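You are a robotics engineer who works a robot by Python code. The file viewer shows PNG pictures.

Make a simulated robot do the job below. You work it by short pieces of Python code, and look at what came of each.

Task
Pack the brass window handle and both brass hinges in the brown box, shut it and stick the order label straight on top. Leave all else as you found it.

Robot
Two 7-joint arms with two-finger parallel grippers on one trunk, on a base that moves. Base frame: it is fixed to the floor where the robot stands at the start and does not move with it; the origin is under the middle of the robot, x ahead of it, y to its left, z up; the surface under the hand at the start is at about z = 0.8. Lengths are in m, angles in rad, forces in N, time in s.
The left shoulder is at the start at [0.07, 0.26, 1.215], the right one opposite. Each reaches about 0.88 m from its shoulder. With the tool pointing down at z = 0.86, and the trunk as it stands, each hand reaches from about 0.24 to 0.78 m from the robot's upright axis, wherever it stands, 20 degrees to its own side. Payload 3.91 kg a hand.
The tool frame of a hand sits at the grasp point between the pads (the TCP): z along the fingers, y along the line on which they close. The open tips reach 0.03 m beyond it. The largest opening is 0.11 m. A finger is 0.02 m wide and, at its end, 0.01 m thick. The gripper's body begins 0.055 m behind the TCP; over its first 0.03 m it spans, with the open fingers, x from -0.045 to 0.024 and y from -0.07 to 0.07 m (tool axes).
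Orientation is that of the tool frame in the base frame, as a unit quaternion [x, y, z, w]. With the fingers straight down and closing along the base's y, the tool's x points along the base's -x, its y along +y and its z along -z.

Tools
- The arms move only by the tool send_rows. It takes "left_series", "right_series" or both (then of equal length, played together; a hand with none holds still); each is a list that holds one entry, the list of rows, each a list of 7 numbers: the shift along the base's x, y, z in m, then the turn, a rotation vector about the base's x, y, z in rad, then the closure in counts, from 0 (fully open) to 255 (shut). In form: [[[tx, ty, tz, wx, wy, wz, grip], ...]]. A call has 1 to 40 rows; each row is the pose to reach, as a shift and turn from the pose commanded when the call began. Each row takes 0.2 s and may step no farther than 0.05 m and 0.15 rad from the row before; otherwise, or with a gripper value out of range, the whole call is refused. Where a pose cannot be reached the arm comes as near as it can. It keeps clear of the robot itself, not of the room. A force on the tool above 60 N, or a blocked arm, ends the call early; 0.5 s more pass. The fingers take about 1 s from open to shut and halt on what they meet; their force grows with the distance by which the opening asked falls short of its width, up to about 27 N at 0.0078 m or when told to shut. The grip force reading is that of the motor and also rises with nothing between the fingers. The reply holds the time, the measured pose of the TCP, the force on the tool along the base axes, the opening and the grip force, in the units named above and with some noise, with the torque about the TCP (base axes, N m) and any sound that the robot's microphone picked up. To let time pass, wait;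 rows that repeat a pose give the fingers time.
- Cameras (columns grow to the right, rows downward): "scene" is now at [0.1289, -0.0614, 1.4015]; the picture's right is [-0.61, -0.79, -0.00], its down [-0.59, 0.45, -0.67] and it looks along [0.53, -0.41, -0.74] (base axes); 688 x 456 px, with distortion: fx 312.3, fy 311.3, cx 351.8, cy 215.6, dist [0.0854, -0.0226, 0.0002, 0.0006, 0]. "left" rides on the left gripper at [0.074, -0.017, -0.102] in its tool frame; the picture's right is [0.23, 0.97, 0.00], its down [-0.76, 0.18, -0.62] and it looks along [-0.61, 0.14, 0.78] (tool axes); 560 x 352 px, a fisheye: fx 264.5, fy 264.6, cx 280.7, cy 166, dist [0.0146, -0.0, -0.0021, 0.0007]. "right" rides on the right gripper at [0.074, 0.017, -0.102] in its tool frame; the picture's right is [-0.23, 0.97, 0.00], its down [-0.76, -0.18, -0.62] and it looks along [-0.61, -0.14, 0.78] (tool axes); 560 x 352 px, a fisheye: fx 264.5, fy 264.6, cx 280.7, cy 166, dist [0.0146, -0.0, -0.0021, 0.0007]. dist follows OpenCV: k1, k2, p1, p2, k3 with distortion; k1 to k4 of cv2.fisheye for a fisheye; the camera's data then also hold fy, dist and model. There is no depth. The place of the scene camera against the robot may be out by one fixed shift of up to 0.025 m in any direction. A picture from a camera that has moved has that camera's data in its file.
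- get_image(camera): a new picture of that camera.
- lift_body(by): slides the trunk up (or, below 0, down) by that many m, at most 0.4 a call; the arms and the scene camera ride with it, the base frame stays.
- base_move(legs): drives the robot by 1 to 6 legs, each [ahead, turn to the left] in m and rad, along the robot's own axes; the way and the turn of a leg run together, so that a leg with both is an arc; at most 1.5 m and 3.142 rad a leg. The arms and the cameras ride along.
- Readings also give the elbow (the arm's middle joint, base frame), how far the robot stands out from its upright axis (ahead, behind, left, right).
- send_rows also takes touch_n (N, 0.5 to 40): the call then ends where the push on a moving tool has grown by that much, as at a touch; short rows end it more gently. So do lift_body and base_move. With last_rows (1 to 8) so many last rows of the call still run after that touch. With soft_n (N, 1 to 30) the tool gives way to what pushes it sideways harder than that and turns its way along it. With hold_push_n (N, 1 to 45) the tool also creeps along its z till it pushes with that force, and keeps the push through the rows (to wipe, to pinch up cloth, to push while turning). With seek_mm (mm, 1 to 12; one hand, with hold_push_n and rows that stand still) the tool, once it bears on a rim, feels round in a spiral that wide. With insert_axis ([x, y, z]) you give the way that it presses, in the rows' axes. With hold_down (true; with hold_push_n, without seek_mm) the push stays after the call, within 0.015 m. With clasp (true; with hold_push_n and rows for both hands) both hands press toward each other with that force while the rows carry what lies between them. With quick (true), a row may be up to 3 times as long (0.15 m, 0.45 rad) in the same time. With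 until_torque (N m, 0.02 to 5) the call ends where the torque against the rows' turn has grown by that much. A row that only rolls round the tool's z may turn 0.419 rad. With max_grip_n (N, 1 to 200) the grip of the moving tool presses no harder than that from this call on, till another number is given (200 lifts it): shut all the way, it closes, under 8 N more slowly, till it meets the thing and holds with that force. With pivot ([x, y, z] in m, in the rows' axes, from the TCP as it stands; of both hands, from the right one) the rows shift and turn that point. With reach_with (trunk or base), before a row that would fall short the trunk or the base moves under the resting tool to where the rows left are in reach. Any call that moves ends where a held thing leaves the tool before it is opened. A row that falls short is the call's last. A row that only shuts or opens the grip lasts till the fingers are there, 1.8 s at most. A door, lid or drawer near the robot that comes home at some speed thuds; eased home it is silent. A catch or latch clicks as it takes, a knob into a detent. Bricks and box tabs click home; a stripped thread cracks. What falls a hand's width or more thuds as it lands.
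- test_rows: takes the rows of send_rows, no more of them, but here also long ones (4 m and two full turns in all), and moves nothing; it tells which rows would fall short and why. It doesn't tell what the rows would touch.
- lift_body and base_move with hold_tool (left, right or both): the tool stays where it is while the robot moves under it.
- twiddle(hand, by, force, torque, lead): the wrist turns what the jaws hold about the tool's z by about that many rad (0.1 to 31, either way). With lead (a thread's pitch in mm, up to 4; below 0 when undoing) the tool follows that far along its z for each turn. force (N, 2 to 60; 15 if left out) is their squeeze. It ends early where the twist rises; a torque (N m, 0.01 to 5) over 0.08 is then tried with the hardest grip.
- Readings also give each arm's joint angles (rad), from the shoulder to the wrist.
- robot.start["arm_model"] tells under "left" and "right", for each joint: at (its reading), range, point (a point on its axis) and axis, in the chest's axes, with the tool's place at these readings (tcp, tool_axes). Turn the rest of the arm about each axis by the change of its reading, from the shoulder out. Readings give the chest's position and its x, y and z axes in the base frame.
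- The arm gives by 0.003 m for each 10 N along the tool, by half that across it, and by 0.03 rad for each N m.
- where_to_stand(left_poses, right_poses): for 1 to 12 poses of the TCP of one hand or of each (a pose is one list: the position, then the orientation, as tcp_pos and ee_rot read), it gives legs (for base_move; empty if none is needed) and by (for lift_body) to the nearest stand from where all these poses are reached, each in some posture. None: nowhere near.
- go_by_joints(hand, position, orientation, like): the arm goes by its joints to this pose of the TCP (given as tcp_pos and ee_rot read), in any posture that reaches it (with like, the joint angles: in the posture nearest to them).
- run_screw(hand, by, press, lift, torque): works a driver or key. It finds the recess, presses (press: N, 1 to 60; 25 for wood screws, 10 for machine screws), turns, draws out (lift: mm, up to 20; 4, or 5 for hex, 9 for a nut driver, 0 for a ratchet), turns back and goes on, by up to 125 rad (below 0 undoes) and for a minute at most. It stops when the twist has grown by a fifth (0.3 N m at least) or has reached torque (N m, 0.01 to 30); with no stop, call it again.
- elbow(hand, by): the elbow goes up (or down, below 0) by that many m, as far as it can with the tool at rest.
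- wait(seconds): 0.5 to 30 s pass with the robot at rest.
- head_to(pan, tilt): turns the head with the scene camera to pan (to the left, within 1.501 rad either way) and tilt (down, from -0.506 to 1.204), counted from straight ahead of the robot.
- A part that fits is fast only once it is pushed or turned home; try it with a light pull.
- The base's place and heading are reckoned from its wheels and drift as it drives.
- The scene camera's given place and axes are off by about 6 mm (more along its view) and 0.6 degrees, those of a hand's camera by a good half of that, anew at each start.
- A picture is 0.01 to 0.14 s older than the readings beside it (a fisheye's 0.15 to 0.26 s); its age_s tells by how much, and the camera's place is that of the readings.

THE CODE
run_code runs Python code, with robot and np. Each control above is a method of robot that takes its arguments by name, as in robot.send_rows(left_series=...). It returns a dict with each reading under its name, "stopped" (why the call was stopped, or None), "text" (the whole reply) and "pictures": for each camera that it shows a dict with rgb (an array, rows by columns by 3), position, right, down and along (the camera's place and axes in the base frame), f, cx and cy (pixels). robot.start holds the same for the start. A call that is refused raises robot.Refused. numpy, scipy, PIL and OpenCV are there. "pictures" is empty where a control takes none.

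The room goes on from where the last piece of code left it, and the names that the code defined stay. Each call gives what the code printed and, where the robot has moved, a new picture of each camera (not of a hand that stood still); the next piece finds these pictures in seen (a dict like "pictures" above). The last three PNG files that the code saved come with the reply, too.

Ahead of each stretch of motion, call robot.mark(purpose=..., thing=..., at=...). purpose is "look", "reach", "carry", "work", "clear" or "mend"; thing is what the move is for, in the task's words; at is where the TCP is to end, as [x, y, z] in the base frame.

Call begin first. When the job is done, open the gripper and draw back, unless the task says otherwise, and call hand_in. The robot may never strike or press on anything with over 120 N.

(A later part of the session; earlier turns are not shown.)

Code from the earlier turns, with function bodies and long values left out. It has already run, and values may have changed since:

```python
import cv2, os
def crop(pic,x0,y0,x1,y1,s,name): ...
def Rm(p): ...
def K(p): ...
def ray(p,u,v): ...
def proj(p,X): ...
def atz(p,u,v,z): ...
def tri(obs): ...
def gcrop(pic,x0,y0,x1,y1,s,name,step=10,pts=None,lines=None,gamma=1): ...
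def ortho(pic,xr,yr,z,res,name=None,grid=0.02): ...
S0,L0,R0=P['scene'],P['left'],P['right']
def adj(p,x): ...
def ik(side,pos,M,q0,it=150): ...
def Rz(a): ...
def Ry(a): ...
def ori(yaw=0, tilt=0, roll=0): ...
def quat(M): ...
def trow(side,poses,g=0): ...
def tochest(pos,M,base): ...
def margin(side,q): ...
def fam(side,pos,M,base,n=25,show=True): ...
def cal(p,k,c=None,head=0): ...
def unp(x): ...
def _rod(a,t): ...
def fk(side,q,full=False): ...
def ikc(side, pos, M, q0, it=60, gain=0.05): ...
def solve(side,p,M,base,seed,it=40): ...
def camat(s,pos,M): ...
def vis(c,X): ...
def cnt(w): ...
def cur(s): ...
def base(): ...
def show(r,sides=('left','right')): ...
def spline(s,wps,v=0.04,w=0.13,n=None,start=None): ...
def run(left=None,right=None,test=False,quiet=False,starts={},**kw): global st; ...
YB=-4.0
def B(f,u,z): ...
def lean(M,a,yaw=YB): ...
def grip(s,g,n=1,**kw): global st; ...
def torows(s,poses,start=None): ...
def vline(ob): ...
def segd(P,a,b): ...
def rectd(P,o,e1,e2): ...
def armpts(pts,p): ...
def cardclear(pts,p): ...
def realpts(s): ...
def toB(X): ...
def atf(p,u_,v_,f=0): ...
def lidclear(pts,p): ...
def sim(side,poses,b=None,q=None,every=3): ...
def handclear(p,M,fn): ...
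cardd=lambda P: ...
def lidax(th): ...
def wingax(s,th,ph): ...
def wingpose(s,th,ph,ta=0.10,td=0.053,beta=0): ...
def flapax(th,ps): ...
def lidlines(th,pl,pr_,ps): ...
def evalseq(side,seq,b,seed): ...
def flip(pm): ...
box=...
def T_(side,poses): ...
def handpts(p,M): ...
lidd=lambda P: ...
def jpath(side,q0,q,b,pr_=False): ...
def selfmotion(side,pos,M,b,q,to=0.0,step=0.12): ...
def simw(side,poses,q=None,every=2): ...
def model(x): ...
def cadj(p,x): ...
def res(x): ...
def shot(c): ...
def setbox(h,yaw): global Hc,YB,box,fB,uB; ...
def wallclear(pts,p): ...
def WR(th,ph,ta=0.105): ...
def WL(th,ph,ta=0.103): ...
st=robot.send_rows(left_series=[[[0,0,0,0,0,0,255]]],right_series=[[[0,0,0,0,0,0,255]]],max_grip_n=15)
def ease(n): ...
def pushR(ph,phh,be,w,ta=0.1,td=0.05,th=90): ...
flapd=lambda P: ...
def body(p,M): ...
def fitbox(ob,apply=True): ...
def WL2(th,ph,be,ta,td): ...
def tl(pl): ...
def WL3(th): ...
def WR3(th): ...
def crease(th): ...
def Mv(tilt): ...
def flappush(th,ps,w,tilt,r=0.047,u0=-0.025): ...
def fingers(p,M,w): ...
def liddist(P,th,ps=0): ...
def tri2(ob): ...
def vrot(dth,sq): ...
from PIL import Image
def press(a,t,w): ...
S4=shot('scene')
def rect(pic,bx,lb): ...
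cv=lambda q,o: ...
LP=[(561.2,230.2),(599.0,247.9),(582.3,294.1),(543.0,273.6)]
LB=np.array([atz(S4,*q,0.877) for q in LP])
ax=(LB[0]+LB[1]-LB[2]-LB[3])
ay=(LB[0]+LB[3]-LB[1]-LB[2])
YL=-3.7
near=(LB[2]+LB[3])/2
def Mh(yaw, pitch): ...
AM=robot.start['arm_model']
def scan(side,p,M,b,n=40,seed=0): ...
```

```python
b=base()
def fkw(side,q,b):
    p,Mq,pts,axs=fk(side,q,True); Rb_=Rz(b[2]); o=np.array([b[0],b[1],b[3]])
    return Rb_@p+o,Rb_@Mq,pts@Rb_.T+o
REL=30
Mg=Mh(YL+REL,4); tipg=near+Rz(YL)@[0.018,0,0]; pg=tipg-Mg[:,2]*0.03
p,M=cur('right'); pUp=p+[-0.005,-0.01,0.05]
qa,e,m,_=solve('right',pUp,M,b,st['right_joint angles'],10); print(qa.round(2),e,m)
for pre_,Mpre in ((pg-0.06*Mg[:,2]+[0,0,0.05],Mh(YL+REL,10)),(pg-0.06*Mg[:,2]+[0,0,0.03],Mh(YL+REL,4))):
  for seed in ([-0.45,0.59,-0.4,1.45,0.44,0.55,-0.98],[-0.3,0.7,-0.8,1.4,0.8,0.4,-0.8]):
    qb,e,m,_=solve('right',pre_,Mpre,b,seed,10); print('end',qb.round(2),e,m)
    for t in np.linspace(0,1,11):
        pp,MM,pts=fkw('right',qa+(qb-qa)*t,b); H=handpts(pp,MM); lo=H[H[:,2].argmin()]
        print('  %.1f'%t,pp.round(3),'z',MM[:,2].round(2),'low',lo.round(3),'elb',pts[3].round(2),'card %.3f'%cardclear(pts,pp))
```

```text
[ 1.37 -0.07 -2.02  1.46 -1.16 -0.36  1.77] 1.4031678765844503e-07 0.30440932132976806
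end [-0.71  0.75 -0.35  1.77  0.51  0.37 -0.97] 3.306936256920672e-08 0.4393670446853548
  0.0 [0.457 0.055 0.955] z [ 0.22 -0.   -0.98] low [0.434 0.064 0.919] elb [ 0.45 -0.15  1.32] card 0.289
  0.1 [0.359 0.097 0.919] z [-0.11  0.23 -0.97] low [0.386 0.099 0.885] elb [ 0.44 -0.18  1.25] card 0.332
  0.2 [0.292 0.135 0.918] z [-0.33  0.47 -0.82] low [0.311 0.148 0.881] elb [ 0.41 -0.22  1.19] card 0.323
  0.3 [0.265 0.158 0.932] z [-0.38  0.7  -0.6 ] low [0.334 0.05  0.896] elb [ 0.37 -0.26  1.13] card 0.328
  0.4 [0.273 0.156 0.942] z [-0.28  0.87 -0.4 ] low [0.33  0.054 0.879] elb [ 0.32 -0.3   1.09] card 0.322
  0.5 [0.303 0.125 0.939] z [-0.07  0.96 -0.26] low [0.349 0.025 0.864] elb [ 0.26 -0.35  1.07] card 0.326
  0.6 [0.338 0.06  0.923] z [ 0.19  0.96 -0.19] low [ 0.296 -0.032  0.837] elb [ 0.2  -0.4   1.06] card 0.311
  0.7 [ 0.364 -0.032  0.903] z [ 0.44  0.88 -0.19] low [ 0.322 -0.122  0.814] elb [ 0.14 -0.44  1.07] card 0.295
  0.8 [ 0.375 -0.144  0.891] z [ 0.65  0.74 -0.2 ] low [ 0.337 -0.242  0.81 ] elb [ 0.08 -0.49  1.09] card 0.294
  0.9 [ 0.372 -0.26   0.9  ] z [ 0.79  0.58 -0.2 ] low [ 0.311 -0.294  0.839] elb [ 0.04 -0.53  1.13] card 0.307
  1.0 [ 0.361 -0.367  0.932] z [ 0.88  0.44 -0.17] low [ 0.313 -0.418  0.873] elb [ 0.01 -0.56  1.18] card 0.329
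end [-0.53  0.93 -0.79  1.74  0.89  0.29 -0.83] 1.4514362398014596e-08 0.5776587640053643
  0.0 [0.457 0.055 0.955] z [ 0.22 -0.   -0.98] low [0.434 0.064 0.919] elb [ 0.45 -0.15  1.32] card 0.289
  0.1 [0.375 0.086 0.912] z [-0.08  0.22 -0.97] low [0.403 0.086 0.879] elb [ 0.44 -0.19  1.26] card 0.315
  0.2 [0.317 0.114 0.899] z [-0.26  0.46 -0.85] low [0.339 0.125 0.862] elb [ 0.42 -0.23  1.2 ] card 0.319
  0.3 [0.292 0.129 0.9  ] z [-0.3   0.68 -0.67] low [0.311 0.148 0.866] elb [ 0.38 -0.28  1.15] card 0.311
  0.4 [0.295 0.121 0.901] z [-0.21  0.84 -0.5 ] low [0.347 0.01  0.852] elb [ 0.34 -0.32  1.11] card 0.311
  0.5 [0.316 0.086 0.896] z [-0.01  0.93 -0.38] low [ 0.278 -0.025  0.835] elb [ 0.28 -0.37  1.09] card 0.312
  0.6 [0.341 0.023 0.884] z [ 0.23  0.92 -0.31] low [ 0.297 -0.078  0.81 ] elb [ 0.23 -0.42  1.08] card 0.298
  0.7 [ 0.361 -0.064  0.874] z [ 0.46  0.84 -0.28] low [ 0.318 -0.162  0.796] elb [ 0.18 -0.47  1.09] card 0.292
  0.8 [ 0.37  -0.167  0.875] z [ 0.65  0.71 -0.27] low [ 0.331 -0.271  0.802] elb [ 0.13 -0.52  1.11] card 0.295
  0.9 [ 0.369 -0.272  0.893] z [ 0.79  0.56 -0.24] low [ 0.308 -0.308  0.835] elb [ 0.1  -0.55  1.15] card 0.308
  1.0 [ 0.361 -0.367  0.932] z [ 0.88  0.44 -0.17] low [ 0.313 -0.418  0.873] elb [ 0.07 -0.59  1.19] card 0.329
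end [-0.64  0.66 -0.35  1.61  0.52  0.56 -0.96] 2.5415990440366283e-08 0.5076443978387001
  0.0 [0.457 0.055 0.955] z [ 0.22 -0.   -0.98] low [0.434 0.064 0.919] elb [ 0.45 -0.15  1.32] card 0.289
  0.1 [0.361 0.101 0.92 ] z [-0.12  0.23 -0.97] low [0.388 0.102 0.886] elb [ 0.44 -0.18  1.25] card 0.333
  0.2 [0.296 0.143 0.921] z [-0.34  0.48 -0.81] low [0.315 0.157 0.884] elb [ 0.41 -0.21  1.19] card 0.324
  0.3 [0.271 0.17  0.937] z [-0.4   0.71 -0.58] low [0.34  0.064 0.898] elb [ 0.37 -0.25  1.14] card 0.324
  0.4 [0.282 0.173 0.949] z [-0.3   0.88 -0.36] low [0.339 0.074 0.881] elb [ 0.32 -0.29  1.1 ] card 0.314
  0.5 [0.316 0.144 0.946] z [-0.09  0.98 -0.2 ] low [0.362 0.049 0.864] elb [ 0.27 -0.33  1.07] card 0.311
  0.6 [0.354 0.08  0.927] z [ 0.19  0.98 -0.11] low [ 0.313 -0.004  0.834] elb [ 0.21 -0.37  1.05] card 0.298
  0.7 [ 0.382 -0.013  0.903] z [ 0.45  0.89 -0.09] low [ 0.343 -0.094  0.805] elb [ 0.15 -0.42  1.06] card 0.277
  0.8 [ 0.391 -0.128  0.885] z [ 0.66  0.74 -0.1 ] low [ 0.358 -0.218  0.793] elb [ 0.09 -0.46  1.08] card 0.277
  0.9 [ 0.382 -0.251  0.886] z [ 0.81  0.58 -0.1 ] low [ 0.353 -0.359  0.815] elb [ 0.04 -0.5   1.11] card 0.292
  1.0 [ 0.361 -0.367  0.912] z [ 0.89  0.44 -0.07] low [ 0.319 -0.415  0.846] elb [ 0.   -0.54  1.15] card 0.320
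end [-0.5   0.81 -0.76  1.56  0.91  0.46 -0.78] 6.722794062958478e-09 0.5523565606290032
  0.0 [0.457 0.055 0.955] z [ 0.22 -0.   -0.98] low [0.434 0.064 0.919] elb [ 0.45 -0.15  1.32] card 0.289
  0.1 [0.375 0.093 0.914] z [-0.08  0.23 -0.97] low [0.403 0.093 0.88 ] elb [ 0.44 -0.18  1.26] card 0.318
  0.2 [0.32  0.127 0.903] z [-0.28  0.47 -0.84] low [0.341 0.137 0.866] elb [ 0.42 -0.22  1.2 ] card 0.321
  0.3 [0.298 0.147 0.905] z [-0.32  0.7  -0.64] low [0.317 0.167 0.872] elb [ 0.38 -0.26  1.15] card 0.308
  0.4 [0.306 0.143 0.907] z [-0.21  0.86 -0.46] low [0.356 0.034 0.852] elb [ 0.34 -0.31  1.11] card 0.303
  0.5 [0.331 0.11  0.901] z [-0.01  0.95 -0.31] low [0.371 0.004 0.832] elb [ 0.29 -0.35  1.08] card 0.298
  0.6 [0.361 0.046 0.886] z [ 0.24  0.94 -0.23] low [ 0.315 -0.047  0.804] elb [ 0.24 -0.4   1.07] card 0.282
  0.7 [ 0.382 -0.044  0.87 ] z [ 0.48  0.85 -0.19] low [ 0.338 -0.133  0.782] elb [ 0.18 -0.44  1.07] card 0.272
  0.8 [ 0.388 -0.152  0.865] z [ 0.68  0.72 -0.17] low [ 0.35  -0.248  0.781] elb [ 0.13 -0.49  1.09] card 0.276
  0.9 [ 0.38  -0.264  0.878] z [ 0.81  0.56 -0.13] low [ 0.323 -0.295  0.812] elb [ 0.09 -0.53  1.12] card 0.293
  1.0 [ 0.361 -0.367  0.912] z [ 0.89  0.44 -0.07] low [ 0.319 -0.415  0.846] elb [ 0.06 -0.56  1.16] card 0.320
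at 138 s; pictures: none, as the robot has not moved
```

```python
OBS=[((0.445,0.62),(-0.04,0.225),0.884),((0.46,0.64),(-0.095,-0.055),0.842),((0.42,0.59),(-0.24,-0.12),0.822),((0.42,0.58),(-0.41,-0.26),0.879),((0.35,1.0),(-0.7,0.4),0.802)]
def obsd(H,obs=None):
    d=9
    for (x0,x1),(y0,y1),z in (obs or OBS):
        e=np.stack([np.maximum(np.maximum(x0-H[:,0],H[:,0]-x1),0),np.maximum(np.maximum(y0-H[:,1],H[:,1]-y1),0),np.maximum(H[:,2]-z,0)],1)
        d=min(d,np.linalg.norm(e,axis=1).min())
    return d
def jpath(qa,qb,verbose=False):
    P=[];d=9
    for t in np.linspace(0,1,16):
        pp,MM,pts=fkw('right',qa+(qb-qa)*t,b); H=handpts(pp,MM); P.append(pp); d=min(d,obsd(H))
        if verbose: print('  %.2f'%t,pp.round(3),'z',MM[:,2].round(2),'d %.3f'%obsd(H),'elb',pts[3].round(2),'card %.3f'%cardclear(pts,pp))
    P=np.array(P); return d,np.linalg.norm(np.diff(P,axis=0),axis=1).sum(),np.linalg.norm(P[-1]-P[0])
Mpre=Mh(YL+REL,8); pre=pg-0.06*Mg[:,2]+[0,0,0.045]
qb,e,m,_=solve('right',pre,Mpre,b,[-0.45,0.7,-0.6,1.45,0.6,0.5,-0.9],10); print(qb.round(2),m)
from scipy.spatial.transform import Slerp
for pos in ([0.46,-0.06,1.0],[0.46,-0.15,1.0],[0.46,-0.22,1.0]):
    for yaw,pit in ((30,55),(45,45),(60,40),(45,25),(60,20)):
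        path=spline('right',[(p+[0,-0.005,0.03],None),(pos,Mh(yaw,pit))])
        q=np.array(st['right_joint angles'])
        for pp,MM,g in path: q,e,m,pts=solve('right',pp,MM,b,q,7)
        print(pos,yaw,pit,q.round(2),'m %.2f'%m,np.round(jpath(q,qb),3))
```

```text
[-0.63  0.81 -0.54  1.71  0.7   0.39 -0.9 ] 0.5235283757420899
[0.46, -0.06, 1.0] 30 55 [ 1.44  0.35 -2.18  2.09 -0.83 -1.01  1.22] m 0.39 [0.021 0.654 0.331]
[0.46, -0.06, 1.0] 45 45 [ 1.31  0.59 -2.28  2.11  0.14 -0.98  0.06] m 0.29 [0.008 0.477 0.331]
[0.46, -0.06, 1.0] 60 40 [ 1.23  0.71 -2.2   2.06  0.22 -0.65 -0.29] m 0.37 [0.011 0.42  0.331]
[0.46, -0.06, 1.0] 45 25 [ 1.    0.61 -2.32  2.02  1.06 -0.73 -0.75] m 0.25 [0.013 0.37  0.331]
[0.46, -0.06, 1.0] 60 20 [ 1.03  0.72 -2.26  1.94  0.79 -0.37 -0.65] m 0.30 [0.015 0.365 0.331]
[0.46, -0.15, 1.0] 30 55 [ 1.36  0.72 -2.17  2.21 -0.48 -1.03  0.68] m 0.31 [0.017 0.5   0.249]
[0.46, -0.15, 1.0] 45 45 [ 1.21  0.9  -2.22  2.18  0.25 -0.81 -0.24] m 0.33 [0.014 0.372 0.249]
[0.46, -0.15, 1.0] 60 40 [ 1.19  0.97 -2.18  2.1   0.22 -0.47 -0.44] m 0.38 [0.019 0.346 0.249]
[0.46, -0.15, 1.0] 45 25 [ 0.97  0.87 -2.3   2.07  0.97 -0.52 -0.74] m 0.26 [0.02  0.305 0.249]
[0.46, -0.15, 1.0] 60 20 [ 0.99  0.95 -2.25  1.96  0.74 -0.15 -0.66] m 0.32 [0.021 0.3   0.249]
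[0.46, -0.22, 1.0] 30 55 [ 1.27  1.   -2.12  2.24 -0.25 -0.93  0.27] m 0.28 [0.01  0.392 0.192]
[0.46, -0.22, 1.0] 45 45 [ 1.17  1.11 -2.18  2.18  0.23 -0.63 -0.34] m 0.33 [0.019 0.321 0.192]
[0.46, -0.22, 1.0] 60 40 [ 1.17  1.16 -2.18  2.08  0.2  -0.28 -0.5 ] m 0.39 [0.021 0.309 0.192]
[0.46, -0.22, 1.0] 45 25 [ 0.96  1.05 -2.3   2.06  0.89 -0.34 -0.68] m 0.27 [0.023 0.272 0.192]
[0.46, -0.22, 1.0] 60 20 [ 0.97  1.11 -2.23  1.92  0.71  0.03 -0.64] m 0.34 [0.024 0.266 0.192]
at 138 s; pictures: none, as the robot has not moved
```

```python
Mpre=Mh(YL+REL,5); pre=pg-0.05*Mg[:,2]+[0,0,0.012]
for mid in (([0.45,-0.10,0.98],Mh(48,35)),([0.44,-0.12,0.97],Mh(40,30))):
    path=spline('right',[(p+[-0.002,-0.004,0.035],None),(mid[0],mid[1],cnt(0.045)),([0.385,-0.31,0.925],Mh(33,10),cnt(0.035)),(pre,Mpre,cnt(0.035))])
    q=np.array(st['right_joint angles'])
    for i,(pp,MM,g) in enumerate(path):
        q,e,m,pts=solve('right',pp,MM,b,q,7)
        if i%2==0 or i==len(path)-1: print(i,pp.round(3),q.round(2),'e %.3f m %.2f d %.3f'%(e,m,obsd(handpts(pp,MM))),pts[3].round(2))
    run(right=path,test=True)
    Mp=Rz(YB)@Ry(8)@Rz(-YL)@Mg; pp=B(-0.1165,-0.02,0.90)-Mp[:,2]*0.03
    print(T_('right',[(x[0],x[1]) for x in path]+[(pg,Mg),(pg+[-0.02,0,0.06],Mg),(pp+[0,0,0.04],Mp),(pp,Mp),(pp-0.05*Mp[:,2],Mp)]))
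```

```text
0 [0.461 0.063 0.931] [ 1.32 -0.09 -2.04  1.36 -1.12 -0.37  1.7 ] e 0.000 m 0.31 d 0.013 [ 0.44 -0.14  1.3 ]
2 [0.458 0.046 0.954] [ 1.37 -0.02 -2.07  1.6  -1.08 -0.56  1.7 ] e 0.000 m 0.38 d 0.032 [ 0.46 -0.17  1.32]
4 [0.456 0.017 0.967] [ 1.39  0.1  -2.13  1.83 -0.96 -0.83  1.55] e 0.000 m 0.43 d 0.042 [ 0.47 -0.21  1.33]
6 [ 0.455 -0.021  0.975] [ 1.39  0.29 -2.27  2.   -0.49 -1.07  1.03] e 0.000 m 0.30 d 0.048 [ 0.48 -0.28  1.32]
8 [ 0.453 -0.066  0.979] [ 1.31  0.47 -2.57  2.07  0.65 -1.01 -0.09] e 0.000 m 0.00 d 0.055 [ 0.46 -0.36  1.3 ]
10 [ 0.448 -0.114  0.979] [ 1.06  0.74 -2.38  2.07  0.88 -0.71 -0.64] e 0.000 m 0.19 d 0.081 [ 0.4  -0.46  1.25]
12 [ 0.429 -0.18   0.967] [ 0.76  0.89 -2.23  2.03  1.1  -0.45 -0.86] e 0.000 m 0.34 d 0.059 [ 0.33 -0.52  1.21]
14 [ 0.403 -0.256  0.945] [ 0.47  0.96 -2.09  1.87  1.27 -0.15 -0.83] e 0.000 m 0.20 d 0.030 [ 0.27 -0.55  1.19]
16 [ 0.381 -0.324  0.918] [ 0.17  0.94 -1.86  1.59  1.41  0.06 -0.66] e 0.000 m 0.06 d 0.013 [ 0.21 -0.56  1.17]
18 [ 0.37  -0.363  0.894] [-0.06  0.87 -1.56  1.37  1.42  0.19 -0.53] e 0.000 m 0.05 d 0.021 [ 0.16 -0.55  1.14]
19 rows: every row is in reach
every row is in reach
0 [0.461 0.063 0.931] [ 1.32 -0.09 -2.04  1.36 -1.12 -0.37  1.7 ] e 0.000 m 0.31 d 0.013 [ 0.44 -0.14  1.3 ]
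2 [0.457 0.044 0.951] [ 1.37 -0.02 -2.08  1.61 -1.1  -0.6   1.74] e 0.000 m 0.37 d 0.028 [ 0.46 -0.16  1.32]
4 [0.453 0.009 0.961] [ 1.37  0.08 -2.16  1.84 -1.01 -0.91  1.66] e 0.000 m 0.40 d 0.035 [ 0.47 -0.2   1.32]
6 [ 0.449 -0.038  0.967] [ 1.43  0.19 -2.46  2.02 -0.39 -1.21  1.2 ] e 0.000 m 0.11 d 0.040 [ 0.48 -0.25  1.33]
8 [ 0.444 -0.09   0.97 ] [ 1.1   0.49 -2.57  2.05  1.23 -1.01 -0.59] e 0.000 m 0.00 d 0.058 [ 0.43 -0.38  1.23]
10 [ 0.435 -0.146  0.968] [ 0.83  0.76 -2.3   2.04  1.2  -0.62 -0.87] e 0.000 m 0.26 d 0.076 [ 0.36 -0.47  1.2 ]
12 [ 0.414 -0.217  0.954] [ 0.58  0.9  -2.15  1.95  1.26 -0.31 -0.89] e 0.000 m 0.21 d 0.059 [ 0.3  -0.53  1.19]
14 [ 0.391 -0.291  0.932] [ 0.32  0.96 -1.98  1.73  1.35 -0.03 -0.75] e 0.000 m 0.12 d 0.018 [ 0.24 -0.55  1.18]
16 [ 0.374 -0.349  0.903] [ 0.04  0.9  -1.7   1.45  1.43  0.13 -0.57] e 0.000 m 0.03 d 0.018 [ 0.18 -0.55  1.15]
17 [ 0.37  -0.363  0.894] [-0.06  0.87 -1.56  1.37  1.42  0.19 -0.53] e 0.000 m 0.05 d 0.021 [ 0.16 -0.55  1.14]
18 rows: every row is in reach
every row is in reach
at 138 s; pictures: scene
```

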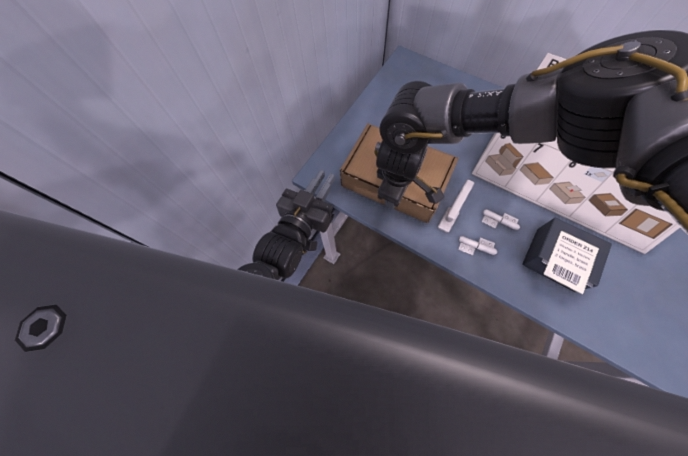

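```python
mid=([0.445,-0.11,0.985],Mh(54,33))
path=spline('right',[(p+[-0.003,-0.003,0.038],None),(mid[0],mid[1],cnt(0.04))])
run(right=path,test=True)
robot.mark(purpose='clear',thing='lid of the brown box',at=mid[0])
r=run(right=path)
R5=shot('right'); S5=shot('scene'); L5=shot('left')
gcrop(S5,330,115,465,230,8,'a.png',step=10,lines=box,gamma=0.7)
gcrop(L5,10,0,310,150,4,'b.png',step=20,lines=box,gamma=0.6)
Image.fromarray(R5['rgb']).resize((1120,704),Image.LANCZOS).save('c.png')
```

```text
12 rows: every row is in reach
t 140.6 stopped: None
right pos [0.4457, -0.1113, 0.9811] rot [0.836, -0.274, 0.145, -0.453] F [-0.2, -0.8, -0.6] M [-0.05, 0.0, -0.03] w 0.0404 g 0.0 
   q [1.122, 0.766, -2.402, 2.059, 0.733, -0.592, -0.569] elbow [0.4071, -0.4682, 1.2654]
base [-0.0216, -0.046, 0.231] chest [-0.0174, -0.0463, 1.4109]
>> right joints allow a turn about the tool's z of: [3.665, -2.443]
at 141 s; pictures: scene, right, a.png, b.png, c.png
```

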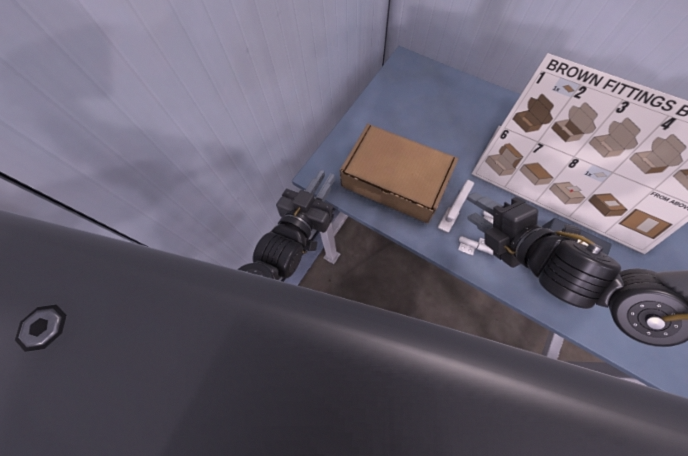

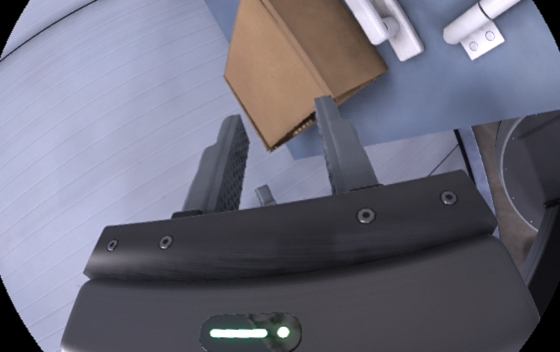

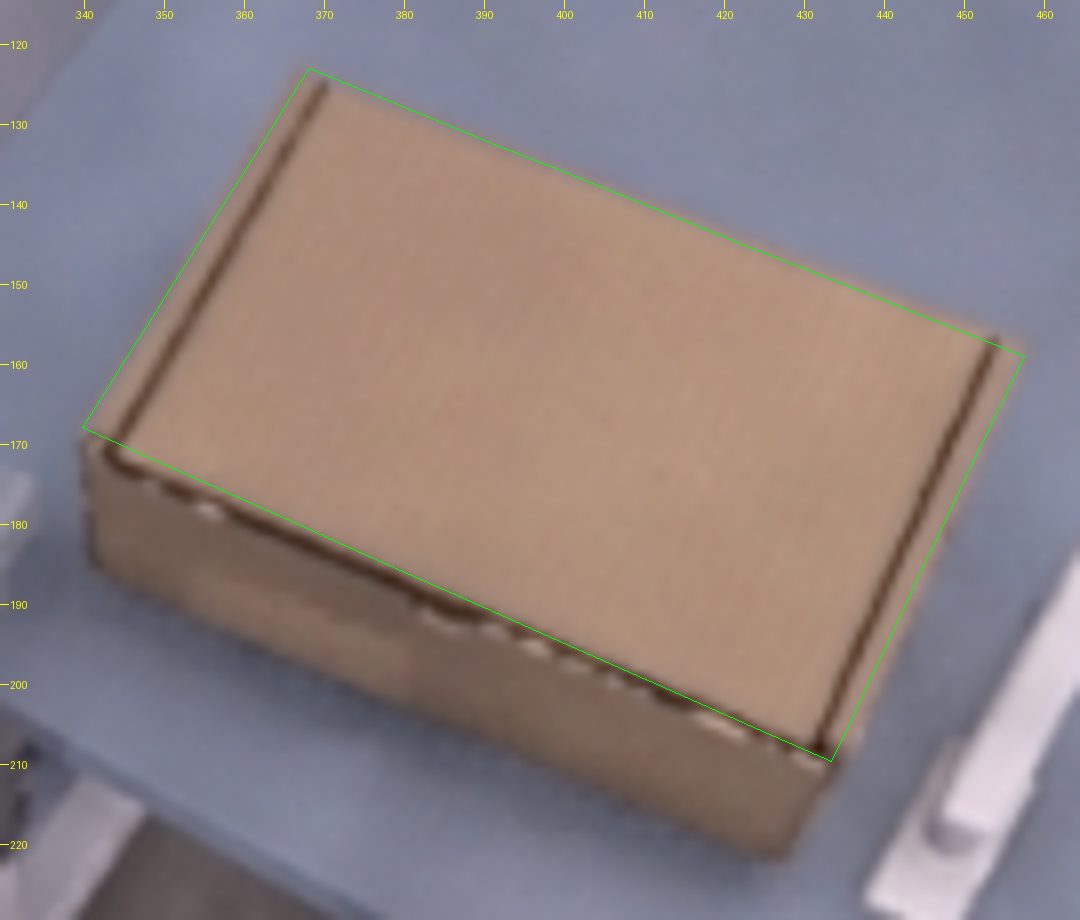

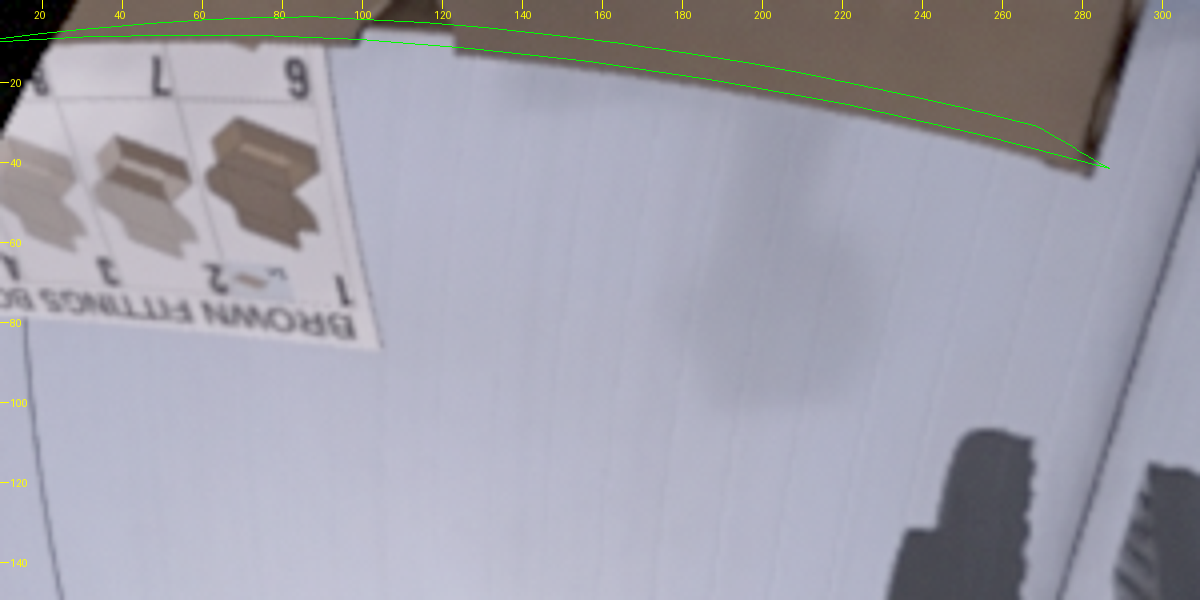

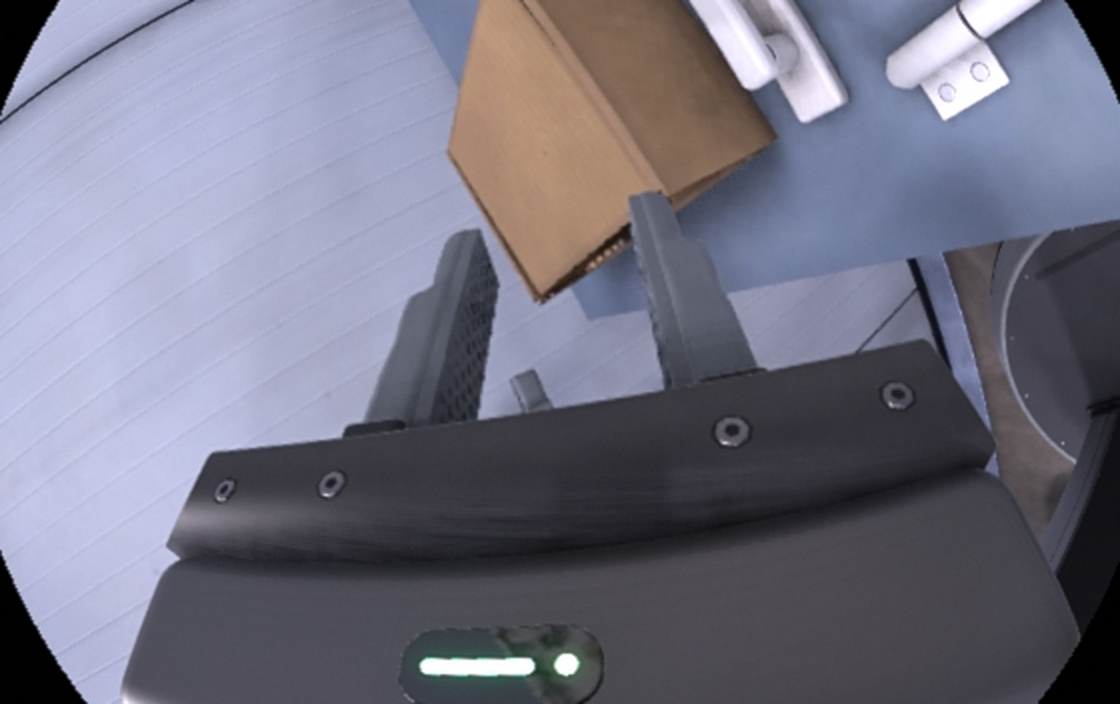

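```python
b=base(); qa=np.array(st['right_joint angles'])
Mpre=Mh(YL+REL,5)
for dzz in (0.012,0.03):
  pre=pg-0.05*Mg[:,2]+[0,0,dzz]
  for seed in ([-0.45,0.6,-0.5,1.45,0.6,0.5,-0.9],[-0.25,0.85,-1.1,1.4,1.1,0.35,-0.65]):
    qb,e,m,_=solve('right',pre,Mpre,b,seed,8); print(qb.round(2),m,jpath(qa,qb))
jpath(qa,qb,True)
pre=pg-0.05*Mg[:,2]+[0,0,0.012]
path=spline('right',[([0.375,-0.30,0.93],Mh(35,11),cnt(0.034)),(pre,Mpre,cnt(0.034))])
q=qa.copy()
for i,(pp,MM,g) in enumerate(path):
    q,e,m,pts=solve('right',pp,MM,b,q,7)
    print(i,pp.round(3),q.round(2),'e %.3f m %.2f d %.3f'%(e,m,obsd(handpts(pp,MM))),pts[3].round(2))
run(right=path,test=True)
```

```text
[-0.56  0.69 -0.49  1.53  0.63  0.54 -0.9 ] 0.5968624453429489 (np.float64(0.0), np.float64(0.3966056438497766), np.float64(0.2759660213430571))
[-0.31  0.83 -1.07  1.44  1.12  0.37 -0.66] 0.34941990773291387 (np.float64(0.0), np.float64(0.3167551306502917), np.float64(0.2759660213430569))
[-0.59  0.72 -0.49  1.61  0.64  0.49 -0.91] 0.5641459121427547 (np.float64(0.0030334369693776494), np.float64(0.3844233511985723), np.float64(0.2708334368806444))
[-0.32  0.88 -1.08  1.53  1.12  0.34 -0.69] 0.3431987322618153 (np.float64(0.0), np.float64(0.3051366296314896), np.float64(0.2708334368806443))
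  0.00 [ 0.445 -0.112  0.981] z [ 0.49  0.68 -0.55] d 0.081 elb [ 0.41 -0.47  1.27] card 0.277
  0.07 [ 0.441 -0.104  0.976] z [ 0.5   0.71 -0.5 ] d 0.070 elb [ 0.39 -0.47  1.24] card 0.276
  0.13 [ 0.439 -0.1    0.971] z [ 0.52  0.73 -0.45] d 0.064 elb [ 0.38 -0.48  1.23] card 0.274
  0.20 [ 0.438 -0.1    0.967] z [ 0.54  0.74 -0.4 ] d 0.060 elb [ 0.36 -0.48  1.21] card 0.272
  0.27 [ 0.438 -0.104  0.962] z [ 0.57  0.74 -0.36] d 0.058 elb [ 0.34 -0.49  1.19] card 0.270
  0.33 [ 0.438 -0.112  0.957] z [ 0.6   0.73 -0.32] d 0.049 elb [ 0.32 -0.49  1.18] card 0.268
  0.40 [ 0.438 -0.124  0.951] z [ 0.64  0.72 -0.28] d 0.036 elb [ 0.3  -0.5   1.17] card 0.265
  0.47 [ 0.437 -0.14   0.945] z [ 0.68  0.7  -0.24] d 0.024 elb [ 0.28 -0.51  1.16] card 0.264
  0.53 [ 0.435 -0.16   0.939] z [ 0.71  0.67 -0.21] d 0.015 elb [ 0.26 -0.51  1.15] card 0.263
  0.60 [ 0.432 -0.182  0.932] z [ 0.75  0.64 -0.18] d 0.007 elb [ 0.24 -0.52  1.14] card 0.263
  0.67 [ 0.427 -0.208  0.926] z [ 0.78  0.6  -0.16] d 0.010 elb [ 0.21 -0.53  1.14] card 0.266
  0.73 [ 0.42  -0.236  0.92 ] z [ 0.81  0.56 -0.14] d 0.021 elb [ 0.19 -0.54  1.14] card 0.270
  0.80 [ 0.411 -0.266  0.916] z [ 0.84  0.53 -0.12] d 0.004 elb [ 0.17 -0.54  1.14] card 0.277
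  0.87 [ 0.399 -0.297  0.913] z [ 0.86  0.5  -0.11] d 0.000 elb [ 0.15 -0.55  1.14] card 0.286
  0.93 [ 0.386 -0.33   0.911] z [ 0.88  0.47 -0.1 ] d 0.007 elb [ 0.13 -0.56  1.15] card 0.298
  1.00 [ 0.37  -0.363  0.912] z [ 0.89  0.44 -0.09] d 0.021 elb [ 0.11 -0.57  1.16] card 0.312
0 [ 0.434 -0.131  0.979] [ 1.    0.84 -2.31  2.08  0.8  -0.54 -0.7 ] e 0.000 m 0.25 d 0.086 [ 0.38 -0.49  1.25]
1 [ 0.417 -0.165  0.974] [ 0.83  0.91 -2.25  2.08  0.95 -0.44 -0.84] e 0.000 m 0.32 d 0.072 [ 0.34 -0.52  1.23]
2 [ 0.403 -0.197  0.966] [ 0.68  0.96 -2.19  2.04  1.07 -0.31 -0.9 ] e 0.000 m 0.37 d 0.071 [ 0.31 -0.54  1.21]
3 [ 0.391 -0.23   0.956] [ 0.54  0.98 -2.13  1.97  1.17 -0.18 -0.9 ] e 0.000 m 0.30 d 0.053 [ 0.28 -0.55  1.2 ]
4 [ 0.382 -0.262  0.945] [ 0.4   0.99 -2.05  1.87  1.26 -0.07 -0.85] e 0.000 m 0.21 d 0.033 [ 0.25 -0.56  1.19]
5 [ 0.376 -0.293  0.933] [ 0.27  0.98 -1.95  1.74  1.34  0.03 -0.77] e 0.000 m 0.13 d 0.027 [ 0.23 -0.56  1.18]
6 [ 0.372 -0.325  0.918] [ 0.13  0.95 -1.82  1.59  1.4   0.09 -0.67] e 0.000 m 0.07 d 0.021 [ 0.2  -0.56  1.17]
7 [ 0.371 -0.349  0.903] [ 0.01  0.9  -1.66  1.45  1.42  0.15 -0.58] e 0.000 m 0.04 d 0.021 [ 0.17 -0.55  1.15]
8 [ 0.37  -0.363  0.894] [-0.07  0.87 -1.53  1.37  1.4   0.2  -0.53] e 0.000 m 0.06 d 0.021 [ 0.15 -0.55  1.14]
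9 rows: every row is in reach
at 141 s; pictures: scene
```

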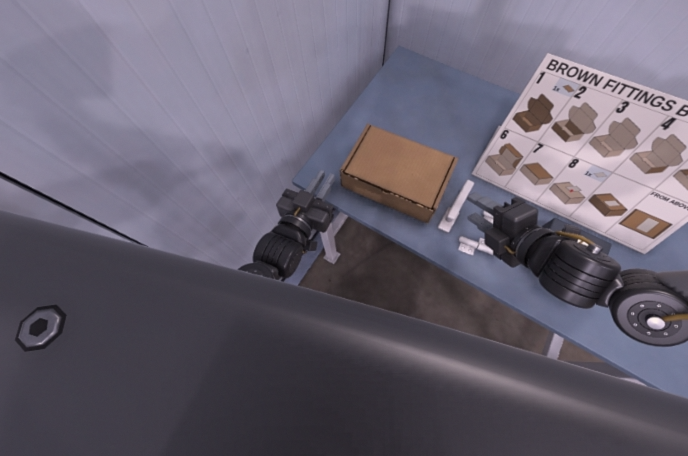

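```python
path=spline('right',[([0.375,-0.30,0.93],Mh(35,11),cnt(0.034)),(pre,Mpre,cnt(0.034))],v=0.032)
robot.mark(purpose='reach',thing='order label',at=[float(x) for x in pg])
r=run(right=path)
R6=shot('right'); S6=shot('scene')
labl=[list(LB)+[LB[0]]]
gcrop(S6,480,200,660,370,6,'a.png',step=10,lines=labl)
gcrop(R6,150,0,420,220,4.2,'b.png',step=20,lines=labl)
```

```text
t 143.3 stopped: None
right pos [0.3696, -0.363, 0.8939] rot [0.628, -0.388, 0.355, -0.573] F [0.8, 0.6, 0.0] M [-0.02, 0.01, 0.01] w 0.035 g 0.2 
   q [-0.134, 0.866, -1.412, 1.386, 1.332, 0.248, -0.562] elbow [0.1401, -0.5504, 1.1441]
base [-0.0216, -0.046, 0.231] chest [-0.0173, -0.0443, 1.4122]
>> right joints allow a turn about the tool's z of: [4.887, -2.443]
at 143 s; pictures: scene, right, a.png, b.png
```

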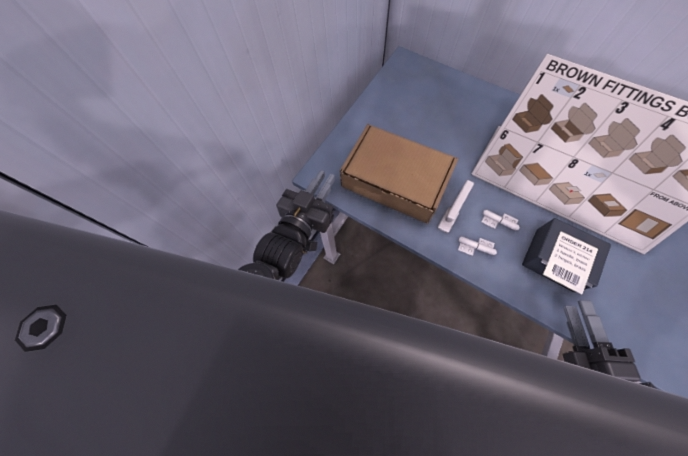

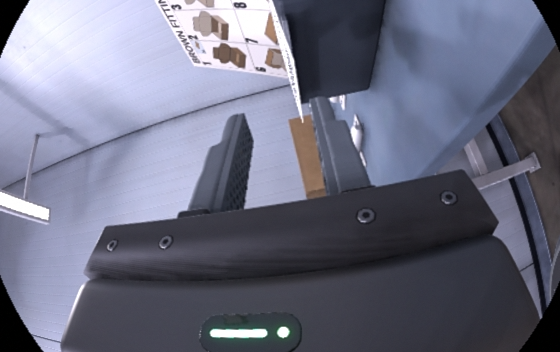

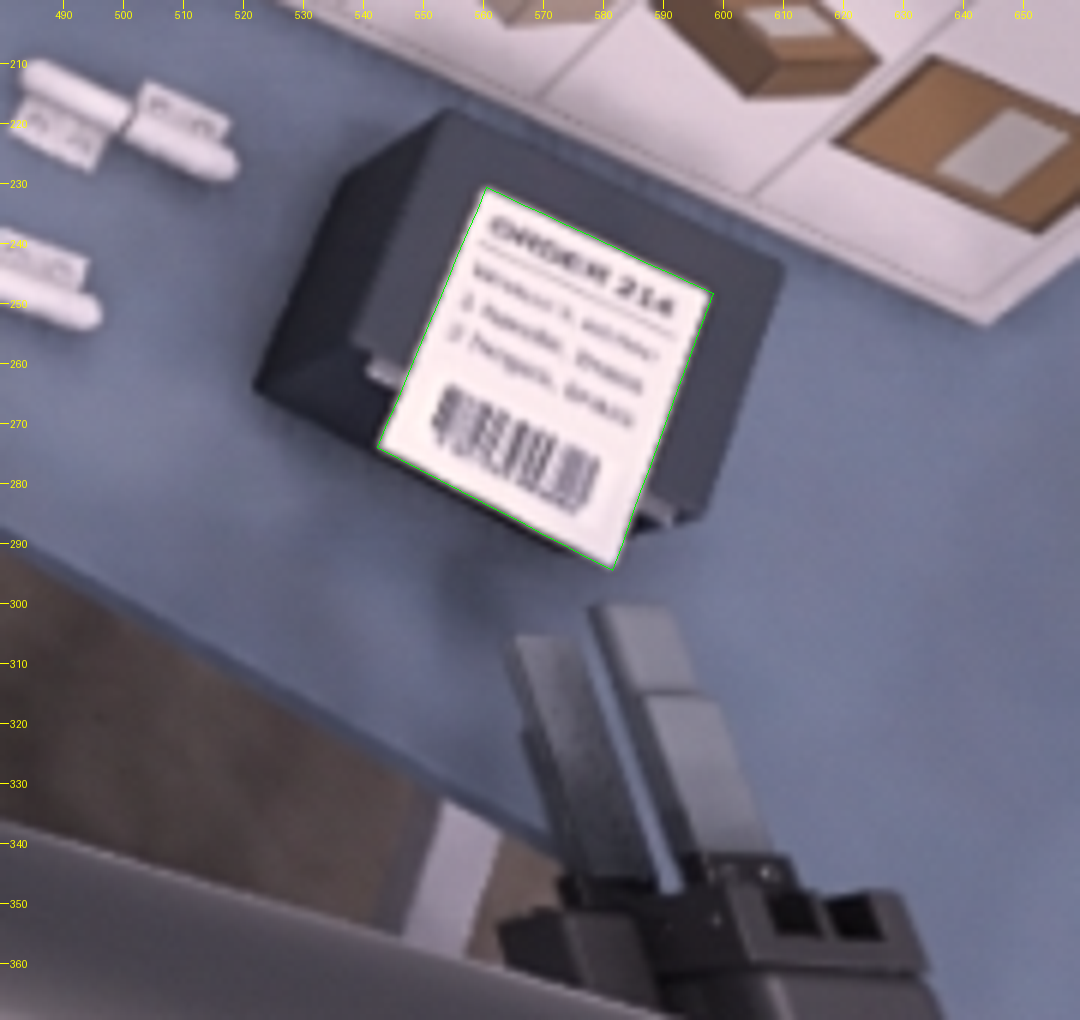

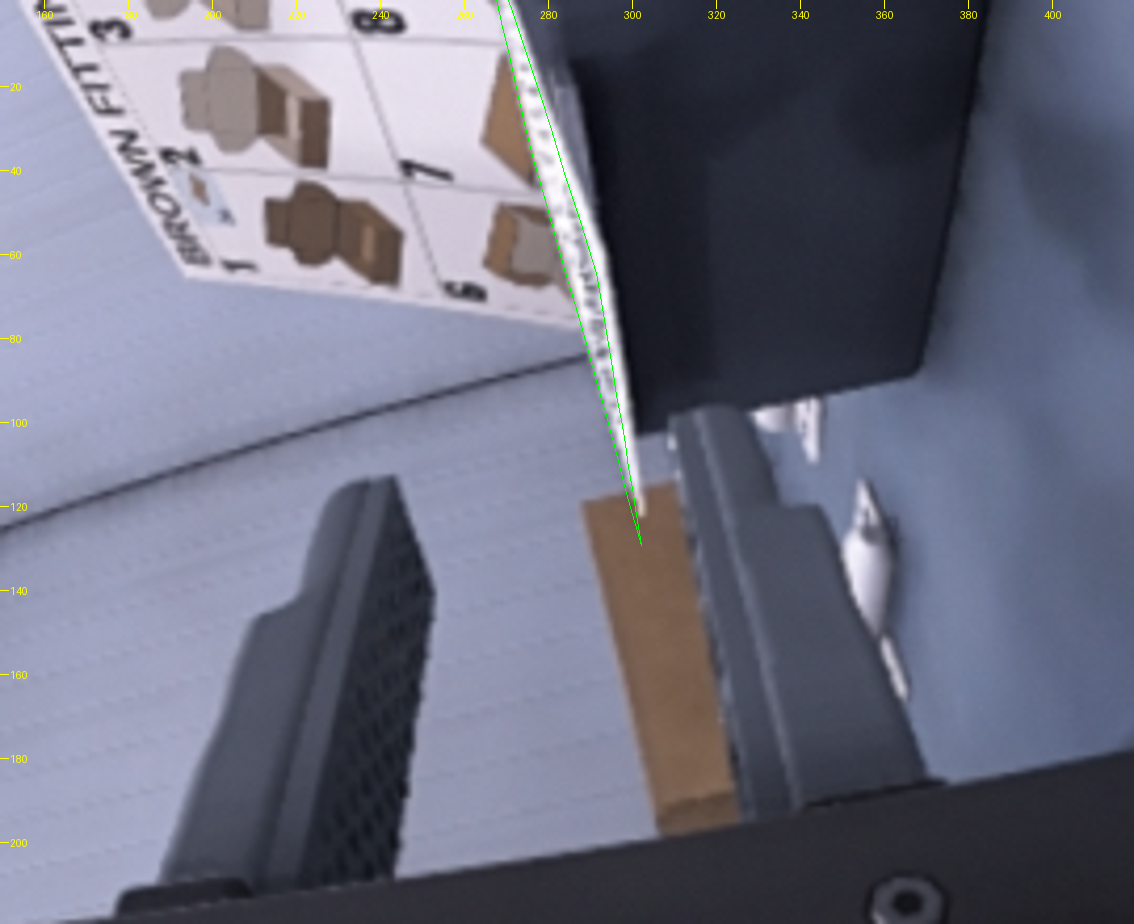

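```python
print('nl',tri([(R6,301.8,122),(S6,542.7,274)]))
p,M=cur('right'); w=0.035
F=[p+M@[x,y,0.03] for x in (-0.01,0.01) for y in (w/2,w/2+0.01,-w/2,-w/2-0.01)]
print(proj(S6,np.array(F)).round(1)); print(proj(R6,np.array(F)).round(1))
gcrop(S6,550,280,620,330,14,'a.png',step=5,pts=np.array(F))
gcrop(R6,220,40,350,160,8,'b.png',step=10,pts=np.array(F))
print(R6['position'])
```

```text
nl (array([ 0.43  , -0.2906,  0.8748]), [[1.7, 1.7], [0.9, -0.5]])
[[564.7 302.8]
 [561.8 303.9]
 [575.5 298.4]
 [578.8 297.1]
 [575.2 303.3]
 [572.2 304.4]
 [586.7 299. ]
 [590.1 297.6]]
[[313.2 129.5]
 [330.5 126.3]
 [253.9 141. ]
 [237.7 144.3]
 [307.2  97.9]
 [325.7  94.4]
 [243.8 111.2]
 [226.7 115.2]]
[ 0.3103 -0.4689  0.8866]
at 143 s; pictures: a.png, b.png
```

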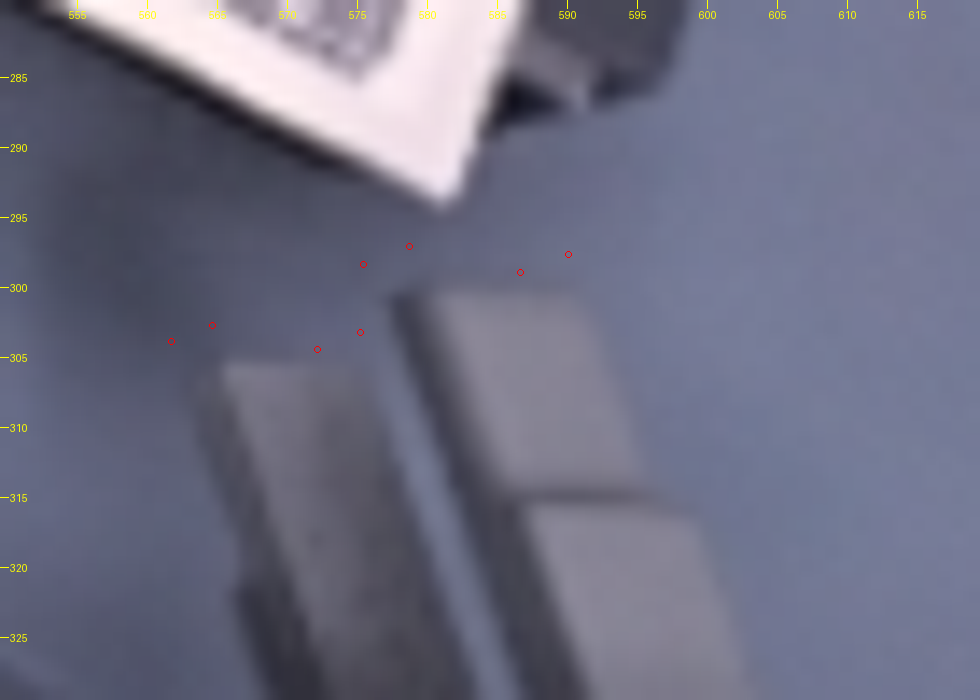

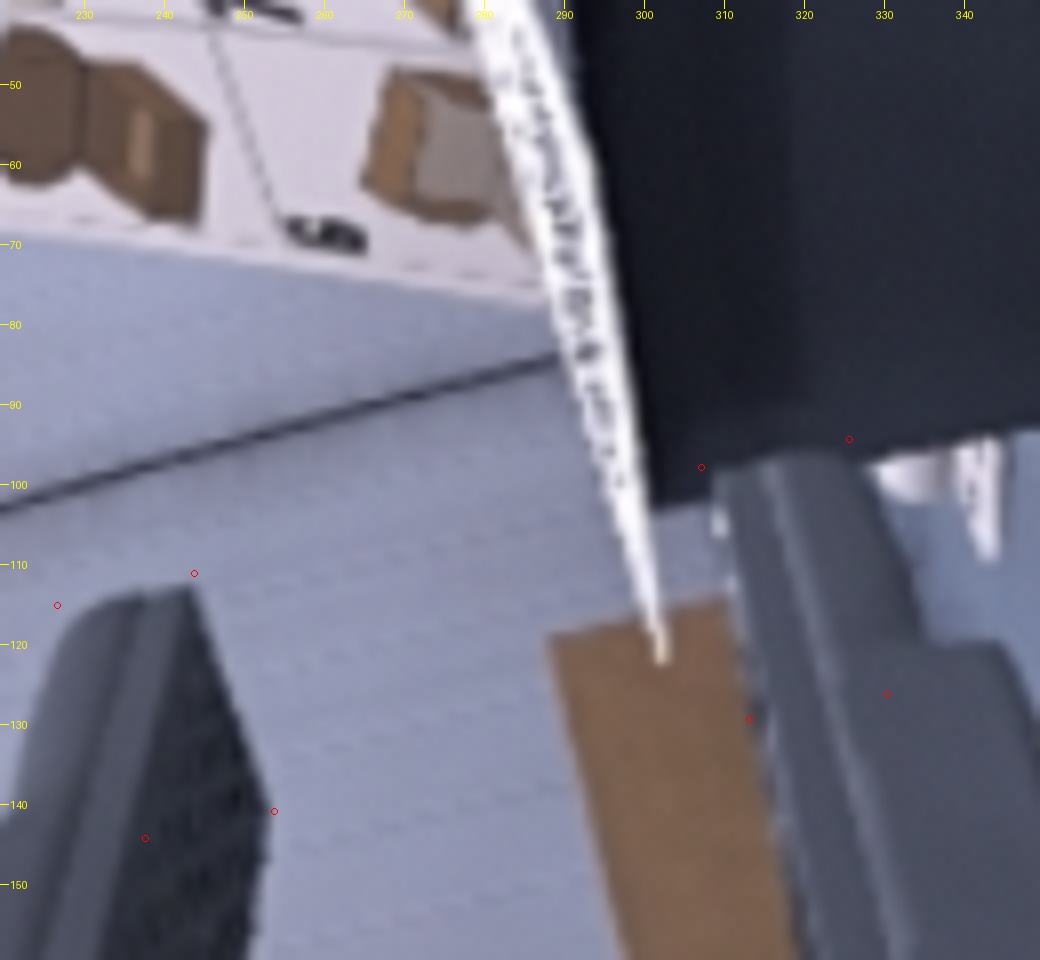

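```python
LP6=[(560.3,230.6),(598.2,248.3),(581.5,294.4),(542.5,274.0)]
LB=np.array([atz(S6,u_-1.2,v_-2.4,0.875) for u_,v_ in LP6]); print(LB.round(4), proj(R6,LB).round(1))
ax=(LB[0]+LB[1]-LB[2]-LB[3]); ay=(LB[0]+LB[3]-LB[1]-LB[2]); YL=(np.degrees(np.arctan2(ax[1],ax[0]))*0.6+0.4*np.degrees(np.arctan2(-ay[0],ay[1]))); print(YL)
near=(LB[2]+LB[3])/2; near[2]=0.8748
Mg=Mh(YL+REL,2.5); tipg=near+Rz(YL)@[0.018,0,-0.0003]; pg=tipg-Mg[:,2]*0.03
print(pg, 'body low',handpts(pg,Mg)[:,2].min())
path=spline('right',[(pg-0.025*Mg[:,2]+[0,0,0.002],Mg,cnt(0.026)),(pg,Mg,cnt(0.02))],v=0.016)
run(right=path,test=True)
robot.mark(purpose='reach',thing='order label',at=[float(x) for x in pg])
r=run(right=path,touch_n=5)
R7=shot('right'); S7=shot('scene')
labl=[list(LB)+[LB[0]]]
gcrop(S7,510,210,640,340,8,'a.png',step=10)
gcrop(R7,200,0,380,200,5,'b.png',step=20,lines=labl)
```

```text
[[ 0.5483 -0.2932  0.875 ]
 [ 0.5436 -0.3711  0.875 ]
 [ 0.4265 -0.3624  0.875 ]
 [ 0.4318 -0.2855  0.875 ]] [[277.7  35.8]
 [263.6 -27. ]
 [293.5  61.1]
 [303.4 125.4]]
-3.8695225591901767
[ 0.4202 -0.3384  0.8758] body low 0.8082742724153236
6 rows: every row is in reach
t 146.7 stopped: None
right pos [0.4213, -0.3393, 0.8767] rot [0.612, -0.383, 0.367, -0.586] F [-0.1, 0.3, 0.3] M [-0.01, 0.0, 0.02] w 0.0198 g 0.1 
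   q [-0.103, 0.75, -1.227, 1.251, 1.182, 0.326, -0.548] elbow [0.1447, -0.5188, 1.1153]
base [-0.0216, -0.046, 0.231] chest [-0.0168, -0.0451, 1.4128]
>> right joints allow a turn about the tool's z of: [5.061, -2.618]
at 147 s; pictures: scene, right, a.png, b.png
```

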